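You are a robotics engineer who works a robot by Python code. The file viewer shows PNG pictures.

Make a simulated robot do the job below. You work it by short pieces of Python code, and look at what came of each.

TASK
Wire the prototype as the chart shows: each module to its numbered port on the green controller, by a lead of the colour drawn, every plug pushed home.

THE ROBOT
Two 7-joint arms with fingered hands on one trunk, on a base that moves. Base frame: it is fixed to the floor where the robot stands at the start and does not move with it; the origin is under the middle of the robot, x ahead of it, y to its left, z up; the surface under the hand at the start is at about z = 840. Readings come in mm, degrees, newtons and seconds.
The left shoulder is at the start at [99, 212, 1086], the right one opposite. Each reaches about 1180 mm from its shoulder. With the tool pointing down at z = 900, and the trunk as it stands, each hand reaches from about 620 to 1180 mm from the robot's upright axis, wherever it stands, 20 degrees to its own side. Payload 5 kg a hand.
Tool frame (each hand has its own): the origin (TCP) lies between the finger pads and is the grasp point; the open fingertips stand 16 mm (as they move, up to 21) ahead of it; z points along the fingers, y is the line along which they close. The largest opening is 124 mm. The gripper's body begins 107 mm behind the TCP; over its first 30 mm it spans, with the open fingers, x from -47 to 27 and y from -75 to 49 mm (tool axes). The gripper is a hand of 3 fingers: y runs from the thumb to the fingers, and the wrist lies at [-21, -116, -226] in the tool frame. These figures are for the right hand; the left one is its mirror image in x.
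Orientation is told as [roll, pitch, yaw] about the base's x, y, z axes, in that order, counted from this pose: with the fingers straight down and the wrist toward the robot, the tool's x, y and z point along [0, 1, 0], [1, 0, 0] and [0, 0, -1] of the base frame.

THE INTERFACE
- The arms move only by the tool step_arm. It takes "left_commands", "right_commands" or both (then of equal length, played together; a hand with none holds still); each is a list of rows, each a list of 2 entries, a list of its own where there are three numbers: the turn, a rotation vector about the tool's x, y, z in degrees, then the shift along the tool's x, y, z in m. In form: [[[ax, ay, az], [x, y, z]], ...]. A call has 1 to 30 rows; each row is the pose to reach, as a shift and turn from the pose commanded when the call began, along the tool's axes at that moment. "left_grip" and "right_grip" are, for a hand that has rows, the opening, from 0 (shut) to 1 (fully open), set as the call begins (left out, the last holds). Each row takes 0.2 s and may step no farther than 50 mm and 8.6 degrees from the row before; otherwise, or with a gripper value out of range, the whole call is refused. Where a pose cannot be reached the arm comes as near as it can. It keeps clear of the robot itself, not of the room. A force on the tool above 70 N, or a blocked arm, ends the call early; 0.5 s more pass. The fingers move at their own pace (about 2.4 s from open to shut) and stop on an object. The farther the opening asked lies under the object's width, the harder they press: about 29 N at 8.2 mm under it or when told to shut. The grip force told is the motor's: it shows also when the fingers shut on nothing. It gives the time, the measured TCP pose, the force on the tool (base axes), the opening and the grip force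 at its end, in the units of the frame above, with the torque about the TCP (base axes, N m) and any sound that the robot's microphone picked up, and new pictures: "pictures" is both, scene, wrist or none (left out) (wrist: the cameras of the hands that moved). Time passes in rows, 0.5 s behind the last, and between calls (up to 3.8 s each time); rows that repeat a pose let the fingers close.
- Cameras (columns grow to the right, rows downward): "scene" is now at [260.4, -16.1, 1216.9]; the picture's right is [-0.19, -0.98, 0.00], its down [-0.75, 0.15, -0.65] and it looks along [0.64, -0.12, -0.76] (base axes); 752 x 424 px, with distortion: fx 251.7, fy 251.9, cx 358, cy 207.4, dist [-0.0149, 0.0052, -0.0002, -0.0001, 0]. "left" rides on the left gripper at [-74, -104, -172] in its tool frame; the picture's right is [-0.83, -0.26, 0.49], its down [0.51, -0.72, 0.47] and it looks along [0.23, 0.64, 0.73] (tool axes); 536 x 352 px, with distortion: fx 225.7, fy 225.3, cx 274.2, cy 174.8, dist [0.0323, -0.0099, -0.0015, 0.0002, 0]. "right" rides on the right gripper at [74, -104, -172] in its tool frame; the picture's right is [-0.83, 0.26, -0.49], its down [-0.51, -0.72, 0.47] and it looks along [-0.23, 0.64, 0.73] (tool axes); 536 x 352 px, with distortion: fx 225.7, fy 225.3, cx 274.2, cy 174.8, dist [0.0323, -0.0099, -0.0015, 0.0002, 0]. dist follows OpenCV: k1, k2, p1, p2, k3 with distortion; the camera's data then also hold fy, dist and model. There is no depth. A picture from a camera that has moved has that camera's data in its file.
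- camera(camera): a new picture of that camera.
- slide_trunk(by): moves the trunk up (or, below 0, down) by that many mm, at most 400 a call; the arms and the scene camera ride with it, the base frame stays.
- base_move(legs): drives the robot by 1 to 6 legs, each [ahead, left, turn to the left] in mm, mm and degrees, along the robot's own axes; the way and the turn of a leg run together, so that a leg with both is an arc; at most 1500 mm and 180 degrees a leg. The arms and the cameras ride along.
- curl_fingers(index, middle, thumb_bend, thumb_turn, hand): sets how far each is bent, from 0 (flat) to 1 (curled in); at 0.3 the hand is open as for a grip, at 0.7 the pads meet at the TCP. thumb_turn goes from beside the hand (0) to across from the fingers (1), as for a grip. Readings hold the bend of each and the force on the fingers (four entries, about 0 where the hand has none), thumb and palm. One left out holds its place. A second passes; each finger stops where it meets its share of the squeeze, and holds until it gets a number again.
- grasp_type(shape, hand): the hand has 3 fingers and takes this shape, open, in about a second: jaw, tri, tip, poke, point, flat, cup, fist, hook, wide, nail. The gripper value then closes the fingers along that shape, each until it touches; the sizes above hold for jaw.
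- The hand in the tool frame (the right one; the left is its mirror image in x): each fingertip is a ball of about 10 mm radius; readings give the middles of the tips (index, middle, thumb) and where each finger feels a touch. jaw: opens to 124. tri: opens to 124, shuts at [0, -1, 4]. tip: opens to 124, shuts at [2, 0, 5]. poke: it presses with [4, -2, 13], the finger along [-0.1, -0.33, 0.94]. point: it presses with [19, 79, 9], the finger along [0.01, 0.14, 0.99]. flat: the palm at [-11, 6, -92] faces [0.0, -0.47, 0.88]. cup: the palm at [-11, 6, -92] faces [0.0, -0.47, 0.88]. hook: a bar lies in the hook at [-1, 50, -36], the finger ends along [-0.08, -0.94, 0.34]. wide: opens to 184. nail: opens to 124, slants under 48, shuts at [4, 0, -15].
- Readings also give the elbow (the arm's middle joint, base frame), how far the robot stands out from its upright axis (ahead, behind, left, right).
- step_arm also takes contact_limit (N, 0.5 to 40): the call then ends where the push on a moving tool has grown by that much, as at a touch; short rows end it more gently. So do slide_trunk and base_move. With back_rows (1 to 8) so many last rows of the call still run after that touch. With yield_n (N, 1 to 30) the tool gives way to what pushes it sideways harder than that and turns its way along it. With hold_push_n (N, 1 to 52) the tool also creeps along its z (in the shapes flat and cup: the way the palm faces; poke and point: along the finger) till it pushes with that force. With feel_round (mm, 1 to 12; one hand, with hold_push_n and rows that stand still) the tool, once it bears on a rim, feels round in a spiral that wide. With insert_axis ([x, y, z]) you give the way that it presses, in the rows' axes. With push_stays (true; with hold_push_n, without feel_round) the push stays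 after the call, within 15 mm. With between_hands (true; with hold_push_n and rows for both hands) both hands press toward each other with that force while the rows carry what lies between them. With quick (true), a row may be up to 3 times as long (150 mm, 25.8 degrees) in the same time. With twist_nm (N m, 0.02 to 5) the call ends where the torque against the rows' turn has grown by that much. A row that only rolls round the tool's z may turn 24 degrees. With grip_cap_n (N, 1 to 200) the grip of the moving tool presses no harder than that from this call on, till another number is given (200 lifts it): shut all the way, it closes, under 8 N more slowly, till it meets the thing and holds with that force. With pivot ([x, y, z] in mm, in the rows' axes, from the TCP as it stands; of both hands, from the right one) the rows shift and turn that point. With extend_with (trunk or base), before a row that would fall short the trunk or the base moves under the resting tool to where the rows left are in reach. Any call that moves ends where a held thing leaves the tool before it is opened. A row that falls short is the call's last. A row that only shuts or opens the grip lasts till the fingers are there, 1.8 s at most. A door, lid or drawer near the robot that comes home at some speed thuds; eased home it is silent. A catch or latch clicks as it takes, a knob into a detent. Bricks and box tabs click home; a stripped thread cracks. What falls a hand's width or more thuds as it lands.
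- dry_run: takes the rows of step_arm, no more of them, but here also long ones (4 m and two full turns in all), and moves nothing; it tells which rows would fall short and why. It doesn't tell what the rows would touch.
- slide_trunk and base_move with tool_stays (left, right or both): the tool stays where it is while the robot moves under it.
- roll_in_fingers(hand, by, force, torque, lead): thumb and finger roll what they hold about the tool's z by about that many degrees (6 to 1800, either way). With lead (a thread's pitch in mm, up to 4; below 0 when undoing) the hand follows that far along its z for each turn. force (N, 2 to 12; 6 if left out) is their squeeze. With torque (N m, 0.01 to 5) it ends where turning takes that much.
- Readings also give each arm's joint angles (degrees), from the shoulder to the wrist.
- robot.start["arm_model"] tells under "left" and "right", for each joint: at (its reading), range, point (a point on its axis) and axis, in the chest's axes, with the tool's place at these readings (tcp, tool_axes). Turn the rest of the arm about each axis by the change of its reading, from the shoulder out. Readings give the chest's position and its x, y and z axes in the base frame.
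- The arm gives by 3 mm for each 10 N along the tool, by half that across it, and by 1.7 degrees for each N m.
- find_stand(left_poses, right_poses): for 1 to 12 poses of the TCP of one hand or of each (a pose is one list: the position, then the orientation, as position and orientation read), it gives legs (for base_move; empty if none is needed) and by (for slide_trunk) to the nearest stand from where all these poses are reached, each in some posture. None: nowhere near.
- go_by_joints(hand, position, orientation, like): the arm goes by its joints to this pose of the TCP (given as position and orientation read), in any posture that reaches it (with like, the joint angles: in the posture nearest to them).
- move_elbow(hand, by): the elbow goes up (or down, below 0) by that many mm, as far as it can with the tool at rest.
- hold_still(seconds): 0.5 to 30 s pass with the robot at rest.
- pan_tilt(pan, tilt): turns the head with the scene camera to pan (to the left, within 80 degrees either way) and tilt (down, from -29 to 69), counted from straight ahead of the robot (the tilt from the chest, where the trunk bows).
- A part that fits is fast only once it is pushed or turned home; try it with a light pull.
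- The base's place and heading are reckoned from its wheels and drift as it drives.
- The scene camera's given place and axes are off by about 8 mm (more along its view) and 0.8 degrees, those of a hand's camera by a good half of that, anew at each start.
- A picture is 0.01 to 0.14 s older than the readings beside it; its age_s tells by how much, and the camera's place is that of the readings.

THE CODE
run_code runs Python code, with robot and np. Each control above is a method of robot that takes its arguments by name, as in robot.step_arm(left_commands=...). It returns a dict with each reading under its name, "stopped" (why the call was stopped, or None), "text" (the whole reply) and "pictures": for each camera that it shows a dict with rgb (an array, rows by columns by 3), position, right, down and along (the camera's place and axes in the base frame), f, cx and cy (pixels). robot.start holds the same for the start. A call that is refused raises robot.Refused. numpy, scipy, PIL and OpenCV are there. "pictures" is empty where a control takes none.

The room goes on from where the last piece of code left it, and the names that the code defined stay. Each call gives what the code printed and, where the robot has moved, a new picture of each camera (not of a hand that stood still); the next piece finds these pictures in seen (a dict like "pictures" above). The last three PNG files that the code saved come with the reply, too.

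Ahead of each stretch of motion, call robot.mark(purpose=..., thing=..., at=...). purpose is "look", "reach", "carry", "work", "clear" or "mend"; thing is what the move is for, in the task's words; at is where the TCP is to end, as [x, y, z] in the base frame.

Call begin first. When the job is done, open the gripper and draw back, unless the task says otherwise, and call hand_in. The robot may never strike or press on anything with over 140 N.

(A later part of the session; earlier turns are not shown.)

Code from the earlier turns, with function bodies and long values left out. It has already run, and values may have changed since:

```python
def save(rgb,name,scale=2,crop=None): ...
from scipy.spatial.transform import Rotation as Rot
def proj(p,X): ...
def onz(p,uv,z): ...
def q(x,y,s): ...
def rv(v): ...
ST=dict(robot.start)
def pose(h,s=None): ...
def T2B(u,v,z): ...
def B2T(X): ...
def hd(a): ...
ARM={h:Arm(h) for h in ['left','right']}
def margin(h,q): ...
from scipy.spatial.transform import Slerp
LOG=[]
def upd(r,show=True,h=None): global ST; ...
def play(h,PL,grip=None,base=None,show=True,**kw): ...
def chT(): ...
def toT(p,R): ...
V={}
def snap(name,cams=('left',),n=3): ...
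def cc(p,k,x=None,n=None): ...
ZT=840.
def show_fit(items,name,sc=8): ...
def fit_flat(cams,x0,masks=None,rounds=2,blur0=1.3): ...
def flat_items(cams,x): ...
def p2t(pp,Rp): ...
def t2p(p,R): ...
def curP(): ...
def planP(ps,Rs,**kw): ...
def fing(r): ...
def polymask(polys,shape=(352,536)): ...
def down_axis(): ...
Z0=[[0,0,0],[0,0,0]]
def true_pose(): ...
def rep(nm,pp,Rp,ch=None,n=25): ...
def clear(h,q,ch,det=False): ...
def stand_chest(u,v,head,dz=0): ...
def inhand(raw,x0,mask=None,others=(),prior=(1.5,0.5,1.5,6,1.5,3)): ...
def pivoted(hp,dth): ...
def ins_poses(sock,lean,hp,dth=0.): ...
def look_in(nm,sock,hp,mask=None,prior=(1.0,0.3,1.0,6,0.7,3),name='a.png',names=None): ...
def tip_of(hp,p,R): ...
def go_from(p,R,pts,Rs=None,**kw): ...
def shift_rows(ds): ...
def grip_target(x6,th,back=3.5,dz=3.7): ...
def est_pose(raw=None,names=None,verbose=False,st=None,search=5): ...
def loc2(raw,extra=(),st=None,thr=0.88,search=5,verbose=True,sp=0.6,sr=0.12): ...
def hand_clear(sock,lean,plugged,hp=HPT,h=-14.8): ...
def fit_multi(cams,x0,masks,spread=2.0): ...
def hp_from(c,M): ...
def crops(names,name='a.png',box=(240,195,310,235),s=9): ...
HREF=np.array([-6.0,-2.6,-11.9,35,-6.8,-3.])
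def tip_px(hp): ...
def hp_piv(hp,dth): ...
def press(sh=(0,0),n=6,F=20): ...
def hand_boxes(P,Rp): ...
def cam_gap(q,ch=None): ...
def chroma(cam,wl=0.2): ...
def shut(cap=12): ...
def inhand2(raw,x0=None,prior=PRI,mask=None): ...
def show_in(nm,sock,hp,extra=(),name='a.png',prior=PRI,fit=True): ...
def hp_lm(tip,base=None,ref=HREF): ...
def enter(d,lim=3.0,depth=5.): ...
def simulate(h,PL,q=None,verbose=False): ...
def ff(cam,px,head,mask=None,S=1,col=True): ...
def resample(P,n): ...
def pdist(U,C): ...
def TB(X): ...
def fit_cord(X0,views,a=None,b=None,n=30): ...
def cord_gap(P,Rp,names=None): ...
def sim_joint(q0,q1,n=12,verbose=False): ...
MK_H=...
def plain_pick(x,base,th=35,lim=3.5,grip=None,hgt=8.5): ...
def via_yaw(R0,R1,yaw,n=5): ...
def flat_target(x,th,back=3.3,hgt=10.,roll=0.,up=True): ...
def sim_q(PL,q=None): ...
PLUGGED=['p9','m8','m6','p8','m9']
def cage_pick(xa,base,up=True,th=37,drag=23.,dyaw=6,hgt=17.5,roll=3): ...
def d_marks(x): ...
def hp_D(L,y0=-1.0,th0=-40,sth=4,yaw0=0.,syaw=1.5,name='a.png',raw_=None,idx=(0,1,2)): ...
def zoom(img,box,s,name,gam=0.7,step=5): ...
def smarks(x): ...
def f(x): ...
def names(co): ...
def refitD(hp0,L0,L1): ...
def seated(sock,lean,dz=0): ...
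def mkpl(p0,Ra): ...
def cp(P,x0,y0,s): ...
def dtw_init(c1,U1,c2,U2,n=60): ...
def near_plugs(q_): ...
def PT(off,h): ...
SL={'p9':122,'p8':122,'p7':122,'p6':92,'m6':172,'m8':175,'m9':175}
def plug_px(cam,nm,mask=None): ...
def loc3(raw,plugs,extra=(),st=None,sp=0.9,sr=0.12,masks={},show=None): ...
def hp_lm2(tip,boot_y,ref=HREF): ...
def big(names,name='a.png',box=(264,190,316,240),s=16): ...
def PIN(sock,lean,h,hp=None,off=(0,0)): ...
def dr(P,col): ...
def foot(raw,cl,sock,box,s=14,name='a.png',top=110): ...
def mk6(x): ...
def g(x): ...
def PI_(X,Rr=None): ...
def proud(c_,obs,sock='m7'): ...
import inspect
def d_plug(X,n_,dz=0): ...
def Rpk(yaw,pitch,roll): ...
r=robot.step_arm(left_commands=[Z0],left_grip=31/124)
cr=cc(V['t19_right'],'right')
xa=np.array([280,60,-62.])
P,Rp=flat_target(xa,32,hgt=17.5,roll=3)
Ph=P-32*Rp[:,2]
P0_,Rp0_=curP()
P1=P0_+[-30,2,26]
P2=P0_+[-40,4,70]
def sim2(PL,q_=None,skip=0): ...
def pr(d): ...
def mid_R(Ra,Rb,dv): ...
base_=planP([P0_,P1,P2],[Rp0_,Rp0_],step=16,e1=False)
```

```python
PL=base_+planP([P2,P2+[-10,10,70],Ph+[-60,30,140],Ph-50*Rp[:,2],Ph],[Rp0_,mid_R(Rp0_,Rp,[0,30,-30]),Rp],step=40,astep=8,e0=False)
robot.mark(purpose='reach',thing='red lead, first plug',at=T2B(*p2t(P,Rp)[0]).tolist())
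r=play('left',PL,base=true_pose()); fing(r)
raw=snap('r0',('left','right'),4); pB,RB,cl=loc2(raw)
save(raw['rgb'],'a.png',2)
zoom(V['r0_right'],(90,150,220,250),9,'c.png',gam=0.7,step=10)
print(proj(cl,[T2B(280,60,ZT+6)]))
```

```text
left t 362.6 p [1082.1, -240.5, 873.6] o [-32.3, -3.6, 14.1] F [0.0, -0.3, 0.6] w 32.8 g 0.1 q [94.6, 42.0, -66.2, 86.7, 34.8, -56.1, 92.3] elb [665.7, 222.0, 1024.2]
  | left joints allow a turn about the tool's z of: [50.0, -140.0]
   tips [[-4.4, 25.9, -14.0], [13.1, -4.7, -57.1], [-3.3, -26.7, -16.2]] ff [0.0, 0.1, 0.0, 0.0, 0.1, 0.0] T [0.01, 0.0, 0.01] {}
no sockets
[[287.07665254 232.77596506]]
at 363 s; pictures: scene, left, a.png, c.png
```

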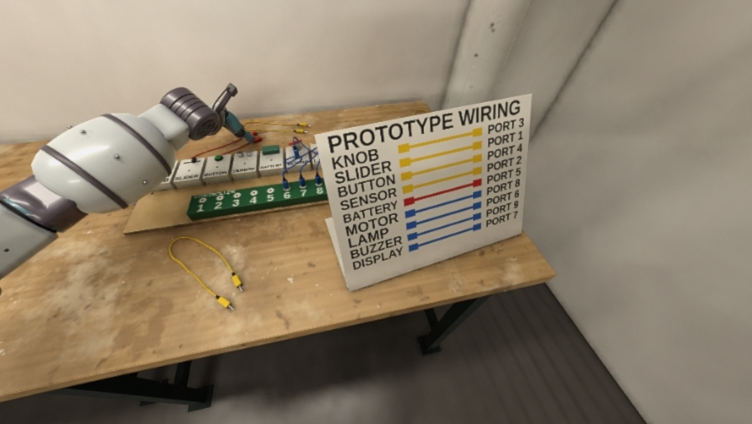

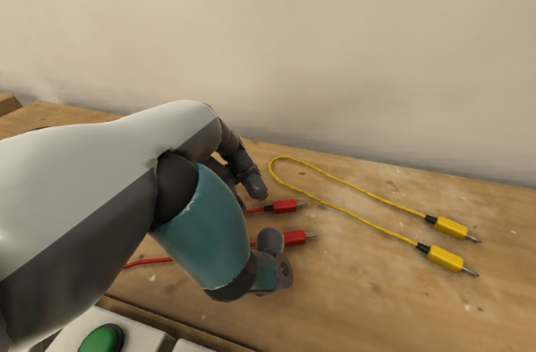

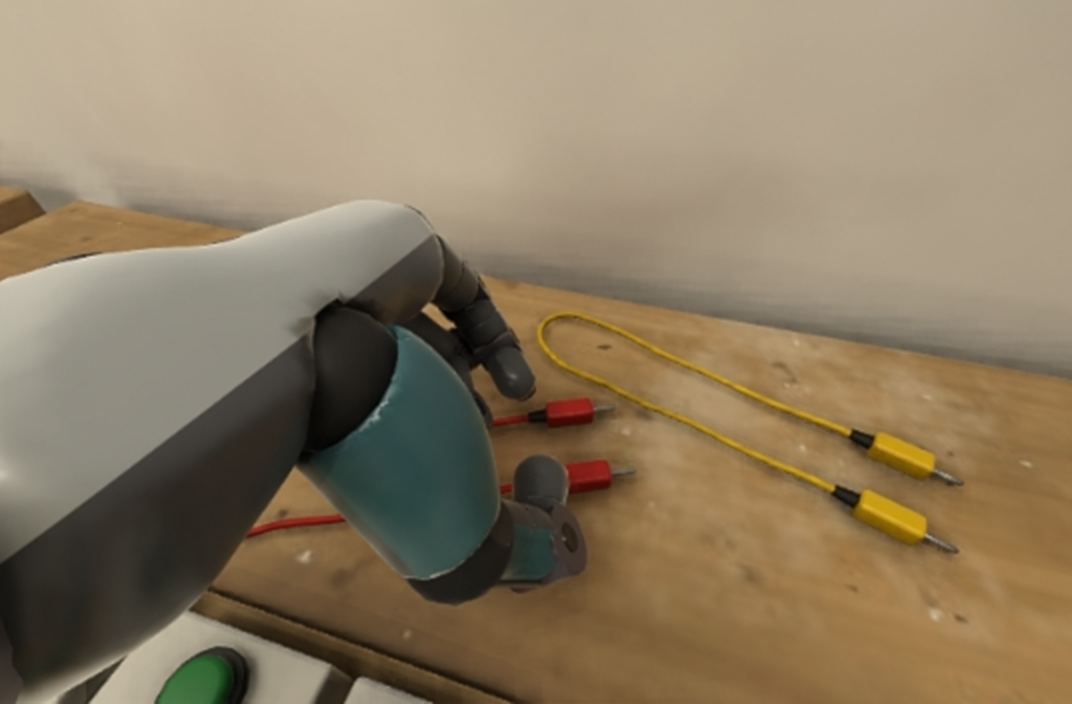

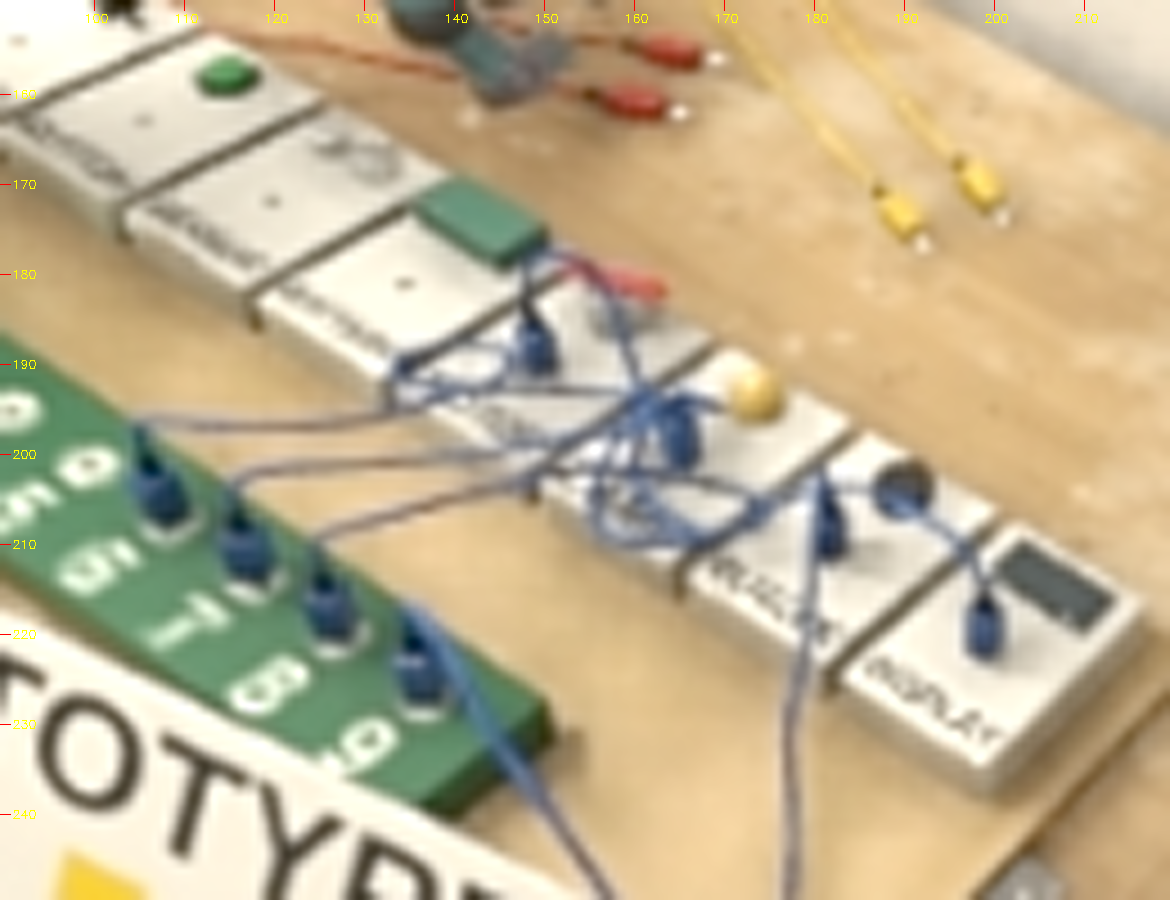

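```python
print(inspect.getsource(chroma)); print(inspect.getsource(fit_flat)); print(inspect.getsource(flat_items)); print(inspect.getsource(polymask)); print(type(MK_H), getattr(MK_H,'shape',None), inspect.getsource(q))
zoom(raw,(240,185,330,255),12,'a.png',gam=0.8)
```

```text
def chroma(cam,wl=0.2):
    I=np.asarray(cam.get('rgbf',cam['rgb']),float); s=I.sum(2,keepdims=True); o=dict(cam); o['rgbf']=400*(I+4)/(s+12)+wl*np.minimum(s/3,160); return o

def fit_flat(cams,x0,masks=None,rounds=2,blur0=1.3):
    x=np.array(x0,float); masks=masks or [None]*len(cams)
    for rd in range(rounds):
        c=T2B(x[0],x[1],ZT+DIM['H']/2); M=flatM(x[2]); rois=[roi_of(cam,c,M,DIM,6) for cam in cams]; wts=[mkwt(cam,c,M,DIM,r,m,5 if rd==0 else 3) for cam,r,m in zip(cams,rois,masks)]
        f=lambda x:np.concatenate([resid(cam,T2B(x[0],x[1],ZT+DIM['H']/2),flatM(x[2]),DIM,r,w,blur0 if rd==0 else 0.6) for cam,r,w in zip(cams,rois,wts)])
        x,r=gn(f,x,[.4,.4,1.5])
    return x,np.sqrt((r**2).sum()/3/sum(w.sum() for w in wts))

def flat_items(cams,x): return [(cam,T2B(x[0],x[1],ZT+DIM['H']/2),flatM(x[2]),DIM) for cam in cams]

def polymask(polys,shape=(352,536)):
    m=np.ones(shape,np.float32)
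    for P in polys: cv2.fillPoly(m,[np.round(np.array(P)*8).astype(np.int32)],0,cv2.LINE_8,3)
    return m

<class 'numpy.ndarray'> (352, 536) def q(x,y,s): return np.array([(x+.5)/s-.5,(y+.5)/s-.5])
at 363 s; pictures: a.png
```

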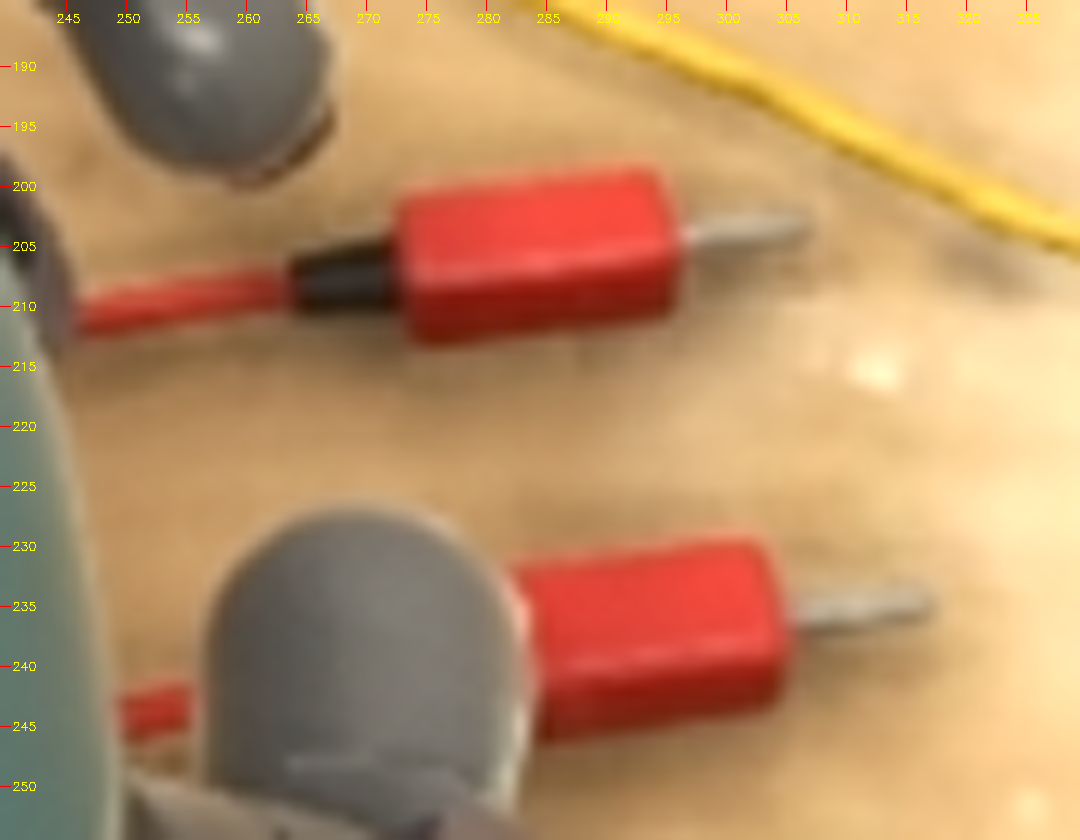

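```python
mk=polymask([[(255,226),(276,226),(285,236),(285,250),(296,262),(296,300),(240,300),(240,226)]])
xa=ff(cl,(292,237.5),-62,mk); xb=ff(cl,(284,206),-62,None)
y3a=ff(cl,(445,258),-102,None); y3b=ff(cl,(451,228),-102,None)
print(xa.round(1),xb.round(1),y3a.round(1),y3b.round(1))
show_fit(flat_items([cl],xa)+flat_items([cl],xb)+flat_items([cl],y3a)+flat_items([cl],y3b),'a.png')
print((t2p(*toT(pB,RB))[0]).round(1))
```

```text
[276.1  54.4 -64. ] [312.4  71.5 -63.8] [ 296.9  -83.8 -108.3] [ 334.8  -96.8 -108.5]
[267.3  79.5 888.5]
at 363 s; pictures: a.png
```

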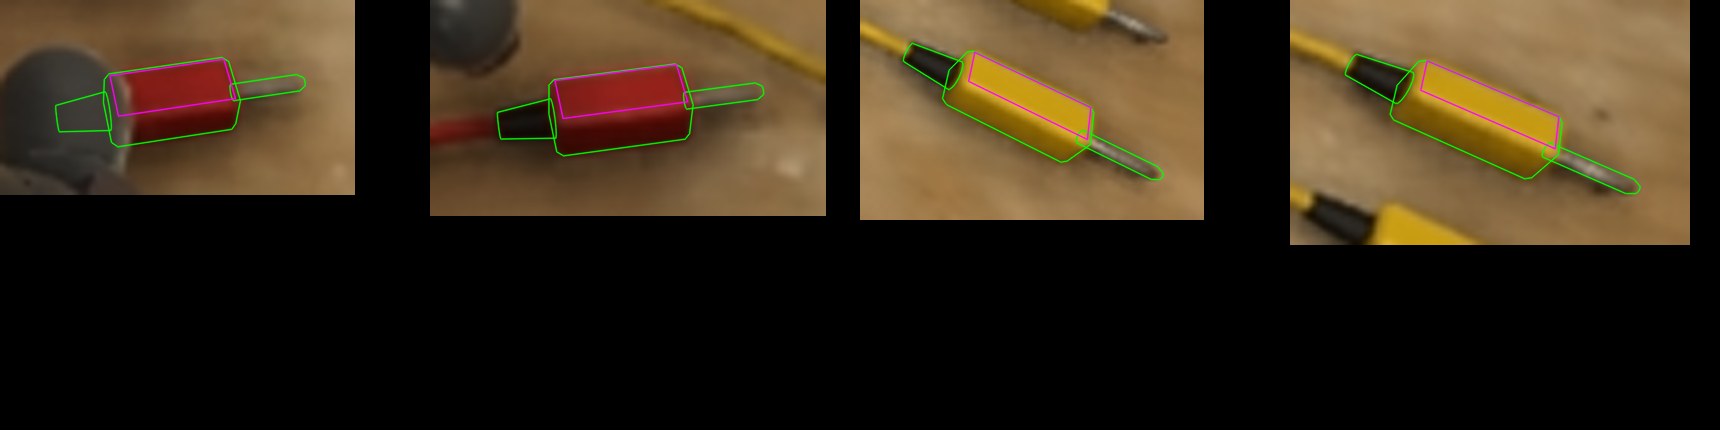

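```python
PL,x1=cage_pick(xa,(pB,RB),True); print(x1); pr(sim2(PL))
r=play('left',PL,17/124,base=(pB,RB),contact_limit=4); fing(r)
raw=snap('r1',('left',),4)
zoom(raw,(235,170,335,250),11,'a.png',gam=0.8)
```

```text
n 9 q_end [ 91.  42. -66.  85.  40. -47.  89.] elbowT [-275.  385. 1008.] err 0.0002 margin 56 cam 99 jump 4 {'table': 43, 'wall': 132, 'boxes': 8, 'feat': 10, 'plugs': 106}
[261.28490804  47.15903211 -67.98308894]
{'n': 9, 'q': [91.0, 42.0, -66.0, 85.0, 40.0, -47.0, 89.0], 'ez': 1007, 'err': 0.0, 'mm': 56, 'jump': 4, 'cam': 99, 'table': 43, 'boxes': 8, 'feat': 10, 'plugs': 106}
left t 366.1 p [1062.2, -267.3, 836.2] o [-36.7, 0.0, 8.2] F [-0.8, 1.0, 3.5] w 17.5 g 0.1 q [91.5, 41.4, -66.0, 84.9, 40.4, -47.8, 88.3] elb [656.1, 218.2, 1006.4]
  | left joints allow a turn about the tool's z of: [40.0, -140.0]
   tips [[-4.8, 19.4, -14.3], [13.1, -4.7, -57.1], [-2.5, -19.1, -17.0]] ff [0.0, 0.0, 0.0, 0.0, 3.4, 0.0] T [0.04, 0.08, -0.02] {'left_touch': [None, None, [3.8, -20.9, -6.5]]}
at 366 s; pictures: scene, left, a.png
```

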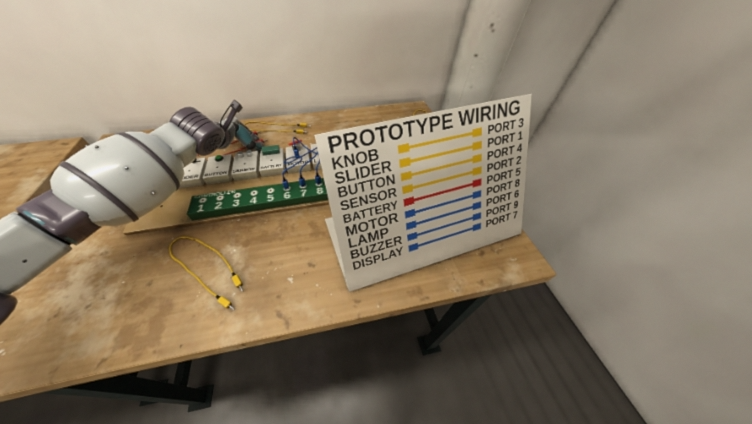

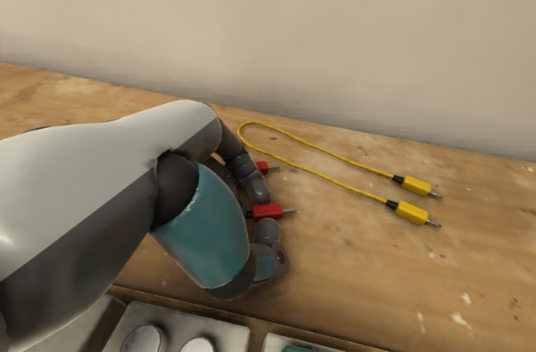

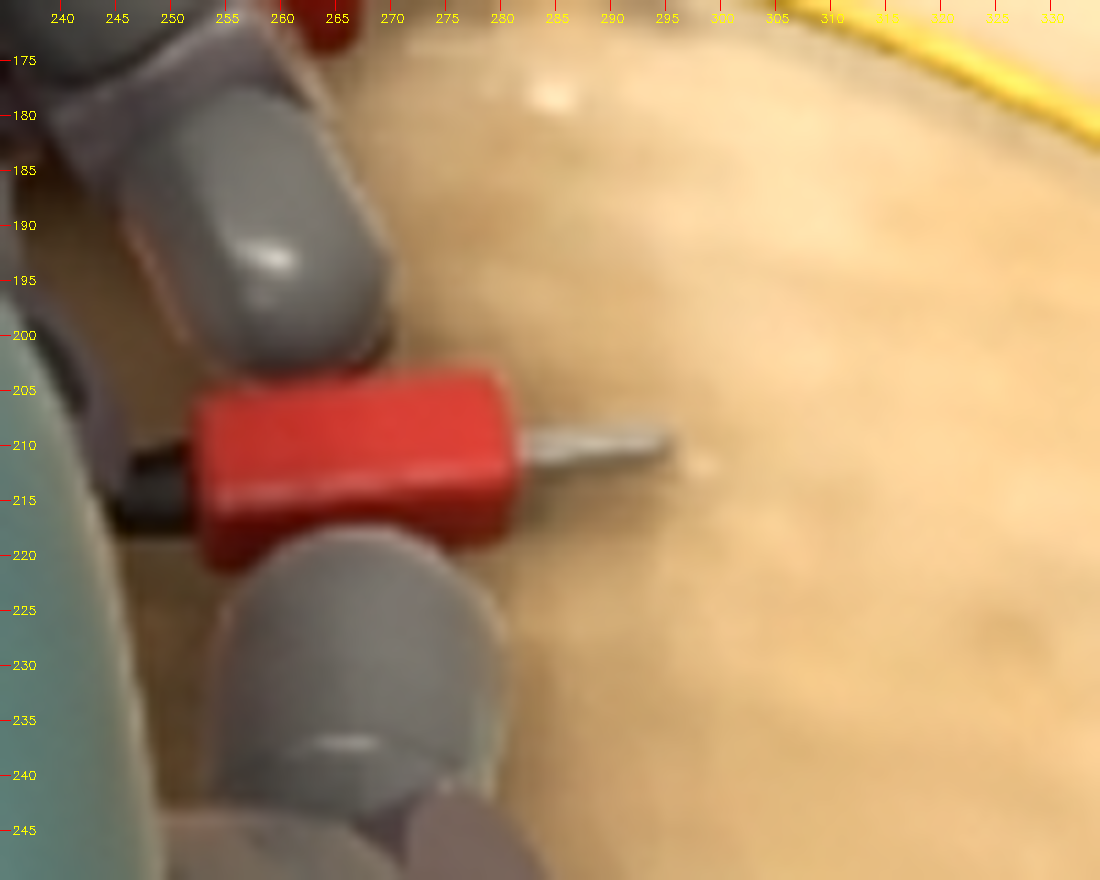

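```python
a_=hd(-67)
r=robot.step_arm(left_commands=shift_rows([-3.3*a_]*3),left_grip=0,grip_cap_n=12,hold_push_n=3,insert_axis=down_axis()); upd(r,True,'left'); fing(r)
raw=snap('r2',('left',),4)
zoom(raw,(235,170,335,250),11,'a.png',gam=0.8)
```

```text
left t 367.2 p [1061.3, -264.6, 835.7] o [-36.8, 0.0, 8.2] F [-0.2, 0.0, 2.1] w 7.4 g 10.1 q [91.4, 41.7, -65.9, 85.1, 40.4, -47.8, 88.3] elb [653.4, 220.4, 1011.6]
  | left joints allow a turn about the tool's z of: [40.0, -140.0]
   tips [[-6.3, 11.4, -14.2], [13.2, -5.3, -61.5], [-3.7, -14.9, -17.0]] ff [9.2, 0.0, 0.0, 0.0, 11.0, 0.0] T [-0.04, 0.04, 0.0] {'left_touch': [[-3.9, 4.3, -13.2], None, [-3.0, -9.2, -12.8]]}
at 367 s; pictures: scene, left, a.png
```

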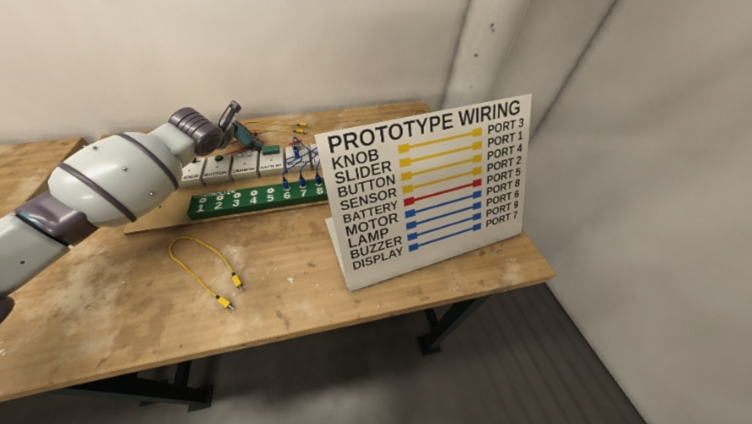

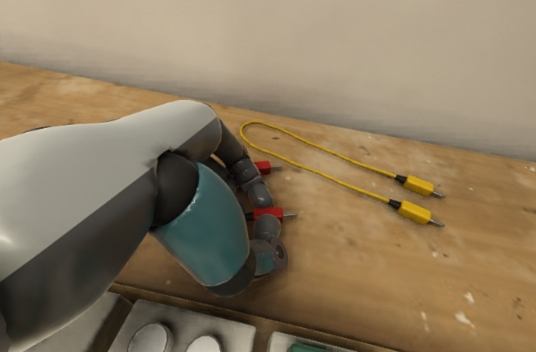

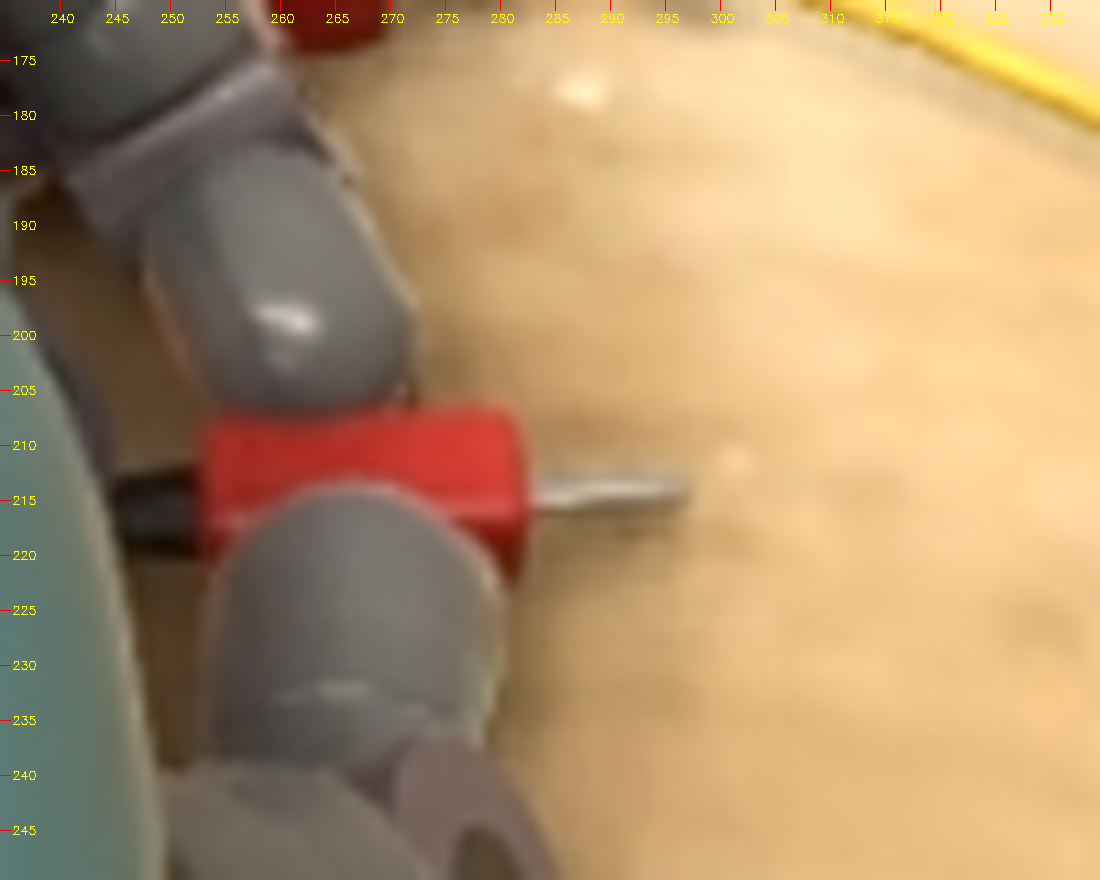

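```python
for i in list(range(44,56))+list(range(70,104)):
    l=LOG[i]
    if 'left_position' in l:
        pp,RR=toT(*pose('left',l)); print(i,l['clock'],pp.round(),RR[:,2].round(2),RR[:,0].round(2),l['left_gripper_width'],l['left_elbow'][2])
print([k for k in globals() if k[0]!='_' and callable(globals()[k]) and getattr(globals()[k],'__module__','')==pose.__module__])
```

```text
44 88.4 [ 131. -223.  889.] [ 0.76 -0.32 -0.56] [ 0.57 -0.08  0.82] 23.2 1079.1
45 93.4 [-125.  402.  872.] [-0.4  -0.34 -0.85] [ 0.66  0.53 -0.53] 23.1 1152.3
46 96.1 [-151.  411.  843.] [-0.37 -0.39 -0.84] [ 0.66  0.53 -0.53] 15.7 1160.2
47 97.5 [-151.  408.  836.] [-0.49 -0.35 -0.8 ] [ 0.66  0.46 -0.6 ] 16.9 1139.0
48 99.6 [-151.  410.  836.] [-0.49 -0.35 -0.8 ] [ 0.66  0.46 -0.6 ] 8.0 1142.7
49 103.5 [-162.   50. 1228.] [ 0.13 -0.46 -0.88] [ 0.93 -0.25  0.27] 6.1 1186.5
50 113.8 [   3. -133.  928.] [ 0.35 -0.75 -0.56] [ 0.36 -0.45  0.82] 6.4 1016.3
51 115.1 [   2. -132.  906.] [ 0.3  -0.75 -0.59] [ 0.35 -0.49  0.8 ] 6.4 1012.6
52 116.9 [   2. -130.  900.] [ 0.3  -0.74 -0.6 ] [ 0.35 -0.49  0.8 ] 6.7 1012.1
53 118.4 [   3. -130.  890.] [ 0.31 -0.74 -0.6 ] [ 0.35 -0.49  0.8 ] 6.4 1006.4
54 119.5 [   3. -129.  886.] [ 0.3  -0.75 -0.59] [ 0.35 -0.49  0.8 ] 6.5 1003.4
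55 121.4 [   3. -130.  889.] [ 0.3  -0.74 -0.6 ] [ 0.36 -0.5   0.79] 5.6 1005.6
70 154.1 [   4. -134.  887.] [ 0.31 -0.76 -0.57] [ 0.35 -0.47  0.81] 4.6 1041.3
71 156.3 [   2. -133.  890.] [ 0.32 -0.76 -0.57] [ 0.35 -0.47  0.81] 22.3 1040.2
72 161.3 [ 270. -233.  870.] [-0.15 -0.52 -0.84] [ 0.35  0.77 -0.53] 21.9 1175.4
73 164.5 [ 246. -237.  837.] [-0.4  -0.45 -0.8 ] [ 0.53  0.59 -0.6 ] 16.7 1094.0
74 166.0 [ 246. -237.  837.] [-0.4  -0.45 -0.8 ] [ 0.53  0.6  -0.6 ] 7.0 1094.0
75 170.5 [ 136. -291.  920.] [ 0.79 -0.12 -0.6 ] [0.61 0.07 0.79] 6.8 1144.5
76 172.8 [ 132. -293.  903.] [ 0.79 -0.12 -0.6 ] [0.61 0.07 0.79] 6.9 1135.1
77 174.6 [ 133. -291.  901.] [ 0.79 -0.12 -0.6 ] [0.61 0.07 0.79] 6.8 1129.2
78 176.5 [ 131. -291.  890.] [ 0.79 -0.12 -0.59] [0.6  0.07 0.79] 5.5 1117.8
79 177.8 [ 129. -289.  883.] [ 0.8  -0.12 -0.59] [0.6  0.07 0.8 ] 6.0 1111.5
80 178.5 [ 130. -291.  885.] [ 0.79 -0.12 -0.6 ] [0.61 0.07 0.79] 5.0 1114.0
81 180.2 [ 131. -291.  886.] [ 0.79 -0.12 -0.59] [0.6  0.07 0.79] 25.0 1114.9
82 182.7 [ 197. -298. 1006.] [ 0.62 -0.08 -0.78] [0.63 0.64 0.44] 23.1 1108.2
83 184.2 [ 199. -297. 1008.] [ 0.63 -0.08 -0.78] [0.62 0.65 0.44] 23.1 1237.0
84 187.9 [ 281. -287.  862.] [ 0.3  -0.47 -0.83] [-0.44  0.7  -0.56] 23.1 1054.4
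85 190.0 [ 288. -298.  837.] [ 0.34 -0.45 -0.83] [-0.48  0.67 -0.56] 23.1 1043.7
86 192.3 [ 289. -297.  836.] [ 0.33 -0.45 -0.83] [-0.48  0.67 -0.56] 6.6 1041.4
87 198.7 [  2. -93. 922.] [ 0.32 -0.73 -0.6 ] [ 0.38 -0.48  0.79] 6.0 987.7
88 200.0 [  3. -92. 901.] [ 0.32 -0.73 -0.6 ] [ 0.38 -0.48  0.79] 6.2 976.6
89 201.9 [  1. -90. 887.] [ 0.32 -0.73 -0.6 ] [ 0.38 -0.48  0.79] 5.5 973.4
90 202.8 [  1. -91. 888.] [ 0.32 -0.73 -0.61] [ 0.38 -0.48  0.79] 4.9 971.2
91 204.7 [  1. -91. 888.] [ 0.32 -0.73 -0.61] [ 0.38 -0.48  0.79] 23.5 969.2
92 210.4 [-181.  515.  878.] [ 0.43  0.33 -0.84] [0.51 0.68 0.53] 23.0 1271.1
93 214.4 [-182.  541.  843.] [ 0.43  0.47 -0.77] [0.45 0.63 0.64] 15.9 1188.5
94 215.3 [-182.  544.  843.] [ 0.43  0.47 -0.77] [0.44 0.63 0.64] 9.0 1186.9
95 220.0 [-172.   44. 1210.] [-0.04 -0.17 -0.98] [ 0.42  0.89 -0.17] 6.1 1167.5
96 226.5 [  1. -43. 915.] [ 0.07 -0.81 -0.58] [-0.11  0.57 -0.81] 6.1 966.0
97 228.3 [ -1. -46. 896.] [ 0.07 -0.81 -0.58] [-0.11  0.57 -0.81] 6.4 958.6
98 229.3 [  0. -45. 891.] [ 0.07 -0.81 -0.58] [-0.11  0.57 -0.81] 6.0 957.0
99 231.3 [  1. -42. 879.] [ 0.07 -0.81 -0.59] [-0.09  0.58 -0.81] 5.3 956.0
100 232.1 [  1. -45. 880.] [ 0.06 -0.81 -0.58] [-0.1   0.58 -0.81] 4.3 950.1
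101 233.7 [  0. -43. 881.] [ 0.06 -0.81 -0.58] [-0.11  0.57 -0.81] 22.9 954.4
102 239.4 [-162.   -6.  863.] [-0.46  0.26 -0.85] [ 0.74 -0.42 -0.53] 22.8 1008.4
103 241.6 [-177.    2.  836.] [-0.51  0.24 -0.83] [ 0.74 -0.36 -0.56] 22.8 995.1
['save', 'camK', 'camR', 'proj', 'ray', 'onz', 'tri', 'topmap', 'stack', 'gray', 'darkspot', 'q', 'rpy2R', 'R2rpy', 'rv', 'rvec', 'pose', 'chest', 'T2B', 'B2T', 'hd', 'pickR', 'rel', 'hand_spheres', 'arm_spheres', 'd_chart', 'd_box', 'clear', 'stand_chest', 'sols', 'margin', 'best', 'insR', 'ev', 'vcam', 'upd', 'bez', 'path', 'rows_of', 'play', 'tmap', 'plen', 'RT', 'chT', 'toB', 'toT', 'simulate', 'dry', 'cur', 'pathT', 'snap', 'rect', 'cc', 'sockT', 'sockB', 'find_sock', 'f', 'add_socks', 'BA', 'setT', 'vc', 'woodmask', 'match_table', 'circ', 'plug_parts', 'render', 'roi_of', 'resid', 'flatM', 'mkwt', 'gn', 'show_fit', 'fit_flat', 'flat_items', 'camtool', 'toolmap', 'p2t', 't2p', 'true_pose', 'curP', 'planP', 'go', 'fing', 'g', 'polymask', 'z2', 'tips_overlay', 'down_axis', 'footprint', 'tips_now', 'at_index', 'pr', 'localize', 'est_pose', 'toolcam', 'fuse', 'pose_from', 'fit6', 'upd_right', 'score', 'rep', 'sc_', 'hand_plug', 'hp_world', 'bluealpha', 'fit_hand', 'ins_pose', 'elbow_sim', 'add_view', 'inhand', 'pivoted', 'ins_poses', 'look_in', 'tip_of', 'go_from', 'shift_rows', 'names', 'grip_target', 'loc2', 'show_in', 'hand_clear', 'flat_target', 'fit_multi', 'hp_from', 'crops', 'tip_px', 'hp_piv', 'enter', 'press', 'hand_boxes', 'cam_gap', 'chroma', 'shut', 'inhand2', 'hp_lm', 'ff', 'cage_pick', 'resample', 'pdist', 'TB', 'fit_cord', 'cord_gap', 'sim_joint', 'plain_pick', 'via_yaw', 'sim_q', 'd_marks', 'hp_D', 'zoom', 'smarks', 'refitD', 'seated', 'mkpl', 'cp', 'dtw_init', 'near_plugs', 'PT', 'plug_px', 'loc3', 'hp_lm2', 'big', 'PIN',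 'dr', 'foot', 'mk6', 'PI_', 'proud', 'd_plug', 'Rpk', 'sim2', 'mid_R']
at 367 s; pictures: none, as the robot has not moved
```

```python
HP=HREF.copy()
P0_,Rp0_=curP(); LEAN=125
Pf,Rf=PIN('p5',LEAN,20,HREF)
Rt1=Slerp([0,1],Rot.from_matrix([Rp0_,Rf]))
print(np.degrees(Rot.from_matrix(Rf@Rp0_.T).as_rotvec()).round())
best_=[]
for ut in (-200,-230):
  for fr in (0.5,0.7):
    for dv in ([0,0,0],[0,30,0],[0,30,30],[-25,25,0],[25,25,0],[0,50,0]):
        Rm=rv(dv)@Rt1(fr).as_matrix()
        Pt=np.array([ut,12,1275.])
        PL=planP([P0_,P0_+[-5,10,330],[250,70,1400],[40,35,1370],Pt],[Rp0_,Rp0_,Rm],ts=[0,0.1,1],step=38,astep=8)
        PL2=planP([Pt,Pt+[0,0,-120],Pf+[-90,0,130],Pf+[0,0,40],Pf],[Rm,Rf,Rf],ts=[0,0.85,1],step=28,astep=7)
        d1=sim2(PL,skip=2); d2=sim2(PL2,d1['q'])
        print(ut,fr,dv,Rm[:,2].round(2)); pr(d1); pr(d2)
```

```text
98.0, 144.0, -63.0, -143.0], 'ez': 1085, 'err': 0.095, 'mm': 0, 'jump': 29, 'cam': 99, 'chart': 86, 'table': 89, 'boxes': 39, 'feat': 109, 'plugs': 20, 'self': 118}
-200 0.5 [-25, 25, 0] [ 0.15 -0.82 -0.55]
{'n': 28, 'q': [83.0, 88.0, -32.0, 143.0, 102.0, -14.0, 35.0], 'ez': 1183, 'err': 0.0, 'mm': 0, 'jump': 5, 'cam': 99, 'boxes': 67, 'feat': 59}
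{'n': 20, 'q': [73.0, 44.0, -35.0, 98.0, 120.0, -80.0, -127.0], 'ez': 933, 'err': 0.0, 'mm': 0, 'jump': 32, 'cam': 89, 'chart': 96, 'table': 8, 'boxes': 39, 'feat': 109, 'plugs': 20}
-200 0.5 [25, 25, 0] [ 0.05 -0.15 -0.99]
{'n': 28, 'q': [118.0, 62.0, -43.0, 131.0, 106.0, -78.0, 22.0], 'ez': 1197, 'err': 0.0, 'mm': 13, 'jump': 8, 'cam': 99, 'boxes': 67, 'feat': 59}
{'n': 18, 'q': [76.0, 46.0, -40.0, 98.0, 123.0, -77.0, -128.0], 'ez': 953, 'err': 0.0, 'mm': 7, 'jump': 12, 'cam': 99, 'chart': 79, 'table': 28, 'boxes': 39, 'feat': 109, 'plugs': 20}
-200 0.5 [0, 50, 0] [-0.27 -0.54 -0.8 ]
{'n': 28, 'q': [102.0, 66.0, -33.0, 129.0, 115.0, -67.0, 40.0], 'ez': 1141, 'err': 0.0, 'mm': 15, 'jump': 6, 'cam': 99, 'boxes': 67, 'feat': 59}
{'n': 21, 'q': [70.0, 39.0, -28.0, 98.0, 116.0, -85.0, -124.0], 'ez': 904, 'err': 0.0, 'mm': 11, 'jump': 10, 'cam': 78, 'chart': 87, 'table': -21, 'boxes': 39, 'feat': 109, 'plugs': 20}
-200 0.7 [0, 0, 0] [ 0.47 -0.6  -0.65]
{'n': 29, 'q': [82.0, 72.0, -19.0, 135.0, 128.0, -41.0, -46.0], 'ez': 1107, 'err': 0.0, 'mm': 9, 'jump': 10, 'cam': 99, 'boxes': 67, 'feat': 59}
{'n': 17, 'q': [72.0, 42.0, -33.0, 98.0, 118.0, -82.0, -126.0], 'ez': 923, 'err': 0.0, 'mm': 8, 'jump': 6, 'cam': 89, 'chart': 94, 'table': -2, 'boxes': 39, 'feat': 109, 'plugs': 20}
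-200 0.7 [0, 30, 0] [ 0.08 -0.6  -0.8 ]
{'n': 28, 'q': [86.0, 64.0, -21.0, 129.0, 127.0, -54.0, -17.0], 'ez': 1086, 'err': 0.0, 'mm': 15, 'jump': 10, 'cam': 99, 'boxes': 68, 'feat': 60}
{'n': 17, 'q': [69.0, 38.0, -26.0, 98.0, 114.0, -86.0, -124.0], 'ez': 897, 'err': 0.0, 'mm': 13, 'jump': 8, 'cam': 76, 'chart': 93, 'table': -29, 'boxes': 39, 'feat': 109, 'plugs': 20}
-200 0.7 [0, 30, 30] [ 0.32 -0.38 -0.87]
{'n': 28, 'q': [110.0, 75.0, -40.0, 141.0, 95.0, -51.0, 24.0], 'ez': 1182, 'err': 0.0, 'mm': 3, 'jump': 7, 'cam': 99, 'boxes': 67, 'feat': 59}
{'n': 18, 'q': [79.0, 48.0, -45.0, 98.0, 126.0, -75.0, -130.0], 'ez': 973, 'err': 0.0, 'mm': 1, 'jump': 15, 'cam': 99, 'chart': 88, 'table': 49, 'boxes': 39, 'feat': 109, 'plugs': 20}
-200 0.7 [-25, 25, 0] [ 0.21 -0.85 -0.48]
{'n': 28, 'q': [58.0, 61.0, -1.0, 136.0, 129.0, -32.0, -27.0], 'ez': 990, 'err': 0.0, 'mm': 7, 'jump': 9, 'cam': 99, 'table': 106, 'boxes': 68, 'feat': 59}
{'n': 17, 'q': [66.0, 34.0, -21.0, 98.0, 110.0, -91.0, -122.0], 'ez': 873, 'err': 0.0, 'mm': 8, 'jump': 6, 'cam': 72, 'chart': 98, 'table': -54, 'boxes': 39, 'feat': 109, 'plugs': 20}
-200 0.7 [25, 25, 0] [ 0.1  -0.23 -0.97]
{'n': 28, 'q': [108.0, 57.0, -35.0, 124.0, 121.0, -78.0, -16.0], 'ez': 1150, 'err': 0.0, 'mm': 20, 'jump': 11, 'cam': 99, 'boxes': 69, 'feat': 61}
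{'n': 17, 'q': [71.0, 42.0, -32.0, 98.0, 118.0, -82.0, -126.0], 'ez': 921, 'err': 0.0, 'mm': 15, 'jump': 9, 'cam': 80, 'chart': 88, 'table': -3, 'boxes': 39, 'feat': 109, 'plugs': 20}
-200 0.7 [0, 50, 0] [-0.2  -0.6  -0.78]
{'n': 28, 'q': [87.0, 60.0, -22.0, 125.0, 129.0, -61.0, -1.0], 'ez': 1072, 'err': 0.0, 'mm': 19, 'jump': 9, 'cam': 99, 'boxes': 67, 'feat': 59}
{'n': 18, 'q': [67.0, 36.0, -23.0, 98.0, 112.0, -89.0, -122.0], 'ez': 881, 'err': 0.0, 'mm': 17, 'jump': 8, 'cam': 66, 'chart': 92, 'table': -46, 'boxes': 39, 'feat': 109, 'plugs': 20}
-230 0.5 [0, 0, 0] [ 0.44 -0.54 -0.72]
{'n': 28, 'q': [107.0, 87.0, -45.0, 144.0, 103.0, -27.0, 10.0], 'ez': 1194, 'err': 0.059, 'mm': 0, 'jump': 7, 'cam': 99, 'boxes': 69, 'feat': 61}
{'n': 18, 'q': [99.0, 56.0, -76.0, 98.0, 143.0, -63.0, -142.0], 'ez': 1080, 'err': 0.07, 'mm': 0, 'jump': 17, 'cam': 99, 'chart': 92, 'table': 89, 'boxes': 39, 'feat': 109, 'plugs': 20}
-230 0.5 [0, 30, 0] [ 0.02 -0.54 -0.84]
{'n': 28, 'q': [101.0, 76.0, -32.0, 139.0, 110.0, -52.0, 30.0], 'ez': 1165, 'err': 0.0, 'mm': 5, 'jump': 7, 'cam': 99, 'boxes': 69, 'feat': 60}
{'n': 19, 'q': [73.0, 44.0, -35.0, 98.0, 120.0, -80.0, -127.0], 'ez': 934, 'err': 0.0, 'mm': 3, 'jump': 12, 'cam': 88, 'chart': 88, 'table': 8, 'boxes': 39, 'feat': 109, 'plugs': 20}
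-230 0.5 [0, 30, 30] [ 0.23 -0.35 -0.91]
{'n': 28, 'q': [129.0, 70.0, -50.0, 144.0, 87.0, -75.0, 68.0], 'ez': 1232, 'err': 0.063, 'mm': 0, 'jump': 6, 'cam': 99, 'boxes': 69, 'feat': 60}
{'n': 22, 'q': [108.0, 56.0, -88.0, 98.0, 150.0, -60.0, -147.0], 'ez': 1119, 'err': 0.156, 'mm': 0, 'jump': 42, 'cam': 99, 'chart': 85, 'table': 89, 'boxes': 39, 'feat': 109, 'plugs': 20, 'self': 116}
-230 0.5 [-25, 25, 0] [ 0.15 -0.82 -0.55]
{'n': 28, 'q': [90.0, 91.0, -38.0, 144.0, 120.0, -13.0, 20.0], 'ez': 1201, 'err': 0.049, 'mm': 0, 'jump': 11, 'cam': 99, 'boxes': 69, 'feat': 60}
{'n': 20, 'q': [80.0, 49.0, -48.0, 98.0, 128.0, -73.0, -131.0], 'ez': 983, 'err': 0.155, 'mm': 0, 'jump': 102, 'cam': 99, 'chart': 96, 'table': 60, 'boxes': 39, 'feat': 109, 'plugs': 20}
-230 0.5 [25, 25, 0] [ 0.05 -0.15 -0.99]
{'n': 28, 'q': [119.0, 63.0, -41.0, 134.0, 108.0, -78.0, 25.0], 'ez': 1201, 'err': 0.0, 'mm': 10, 'jump': 8, 'cam': 99, 'boxes': 69, 'feat': 61}
{'n': 19, 'q': [76.0, 46.0, -40.0, 98.0, 123.0, -77.0, -129.0], 'ez': 954, 'err': 0.0, 'mm': 4, 'jump': 11, 'cam': 99, 'chart': 80, 'table': 30, 'boxes': 39, 'feat': 109, 'plugs': 20}
-230 0.5 [0, 50, 0] [-0.27 -0.54 -0.8 ]
{'n': 28, 'q': [101.0, 69.0, -31.0, 133.0, 117.0, -65.0, 41.0], 'ez': 1148, 'err': 0.0, 'mm': 11, 'jump': 6, 'cam': 99, 'boxes': 69, 'feat': 60}
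{'n': 21, 'q': [70.0, 40.0, -29.0, 98.0, 116.0, -84.0, -124.0], 'ez': 906, 'err': 0.0, 'mm': 8, 'jump': 10, 'cam': 78, 'chart': 86, 'table': -19, 'boxes': 39, 'feat': 109, 'plugs': 20}
-230 0.7 [0, 0, 0] [ 0.47 -0.6  -0.65]
{'n': 29, 'q': [78.0, 76.0, -15.0, 138.0, 132.0, -38.0, -47.0], 'ez': 1122, 'err': 0.0, 'mm': 5, 'jump': 10, 'cam': 99, 'boxes': 69, 'feat': 61}
{'n': 17, 'q': [72.0, 42.0, -33.0, 98.0, 118.0, -82.0, -126.0], 'ez': 923, 'err': 0.0, 'mm': 4, 'jump': 6, 'cam': 89, 'chart': 95, 'table': -2, 'boxes': 39, 'feat': 109, 'plugs': 20}
-230 0.7 [0, 30, 0] [ 0.08 -0.6  -0.8 ]
{'n': 29, 'q': [84.0, 67.0, -18.0, 132.0, 129.0, -52.0, -16.0], 'ez': 1094, 'err': 0.0, 'mm': 11, 'jump': 10, 'cam': 99, 'boxes': 67, 'feat': 59}
{'n': 18, 'q': [69.0, 38.0, -26.0, 98.0, 114.0, -86.0, -124.0], 'ez': 896, 'err': 0.0, 'mm': 10, 'jump': 8, 'cam': 76, 'chart': 94, 'table': -30, 'boxes': 39, 'feat': 109, 'plugs': 20}
-230 0.7 [0, 30, 30] [ 0.32 -0.38 -0.87]
{'n': 28, 'q': [110.0, 78.0, -39.0, 144.0, 97.0, -50.0, 26.0], 'ez': 1188, 'err': 0.0, 'mm': 0, 'jump': 7, 'cam': 99, 'boxes': 69, 'feat': 60, 'self': 116}
{'n': 18, 'q': [83.0, 51.0, -53.0, 98.0, 131.0, -71.0, -133.0], 'ez': 1002, 'err': 0.041, 'mm': 0, 'jump': 16, 'cam': 99, 'chart': 87, 'table': 79, 'boxes': 39, 'feat': 109, 'plugs': 20, 'self': 113}
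-230 0.7 [-25, 25, 0] [ 0.21 -0.85 -0.48]
{'n': 29, 'q': [53.0, 62.0, 4.0, 140.0, 130.0, -31.0, -26.0], 'ez': 992, 'err': 0.0, 'mm': 4, 'jump': 8, 'cam': 99, 'table': 118, 'boxes': 67, 'feat': 59}
{'n': 18, 'q': [66.0, 34.0, -20.0, 98.0, 110.0, -91.0, -122.0], 'ez': 872, 'err': 0.0, 'mm': 4, 'jump': 6, 'cam': 71, 'chart': 98, 'table': -55, 'boxes': 39, 'feat': 109, 'plugs': 20}
-230 0.7 [25, 25, 0] [ 0.1  -0.23 -0.97]
{'n': 29, 'q': [108.0, 59.0, -33.0, 127.0, 123.0, -76.0, -13.0], 'ez': 1152, 'err': 0.0, 'mm': 16, 'jump': 11, 'cam': 99, 'boxes': 69, 'feat': 60}
{'n': 18, 'q': [71.0, 42.0, -32.0, 98.0, 118.0, -82.0, -126.0], 'ez': 921, 'err': 0.0, 'mm': 11, 'jump': 9, 'cam': 80, 'chart': 88, 'table': -4, 'boxes': 39, 'feat': 109, 'plugs': 20}
-230 0.7 [0, 50, 0] [-0.2  -0.6  -0.78]
{'n': 29, 'q': [85.0, 63.0, -19.0, 129.0, 130.0, -60.0, 0.0], 'ez': 1077, 'err': 0.0, 'mm': 15, 'jump': 9, 'cam': 99, 'boxes': 67, 'feat': 58}
{'n': 18, 'q': [67.0, 35.0, -22.0, 98.0, 111.0, -89.0, -122.0], 'ez': 880, 'err': 0.0, 'mm': 13, 'jump': 8, 'cam': 66, 'chart': 92, 'table': -47, 'boxes': 39, 'feat': 109, 'plugs': 20}
at 367 s; pictures: none, as the robot has not moved
```

```python
Rm=rv([25,25,0])@Rt1(0.7).as_matrix(); Pt=np.array([-200,12,1275.])
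PL=planP([P0_,P0_+[-5,10,330],[250,70,1400],[40,35,1370],Pt],[Rp0_,Rp0_,Rm],ts=[0,0.1,1],step=38,astep=8)
print([t2p(*toT(*x))[0].round().tolist() for x in PL[::3]])
robot.mark(purpose='carry',thing='red lead, first plug to port 5',at=T2B(*p2t(*PIN('p5',LEAN,-14.8,HREF))[0]).tolist())
r=play('left',PL,base=true_pose()); fing(r)
raw=snap('r3',('left','right','scene'),1)
save(raw['rgb'],'a.png',2); save(V['r3_scene']['rgb'],'b.png',2)
```

```text
[[256.0, 52.0, 869.0], [255.0, 56.0, 983.0], [253.0, 59.0, 1097.0], [252.0, 63.0, 1211.0], [248.0, 67.0, 1323.0], [194.0, 60.0, 1384.0], [87.0, 44.0, 1373.0], [-21.0, 30.0, 1341.0], [-128.0, 19.0, 1303.0], [-200.0, 12.0, 1275.0]]
left t 373.3 p [615.2, -161.8, 1259.9] o [6.0, -16.4, -106.3] F [0.1, 0.0, -0.3] w 6.4 g 5.1 q [107.1, 57.2, -33.0, 124.1, 121.1, -77.8, -15.5] elb [628.8, 332.2, 1144.8]
  | left joints allow a turn about the tool's z of: [160.0, -180.0]
   tips [[-5.7, 12.3, -13.7], [13.6, -2.5, -70.9], [-3.7, -14.9, -17.0]] ff [7.4, 0.0, 0.0, 0.1, 7.4, 0.0] T [-0.01, 0.03, -0.01] {'left_touch': [[-3.7, 6.8, -14.2], None, [-3.8, -6.5, -15.1]]}
at 374 s; pictures: scene, left, a.png, b.png
```

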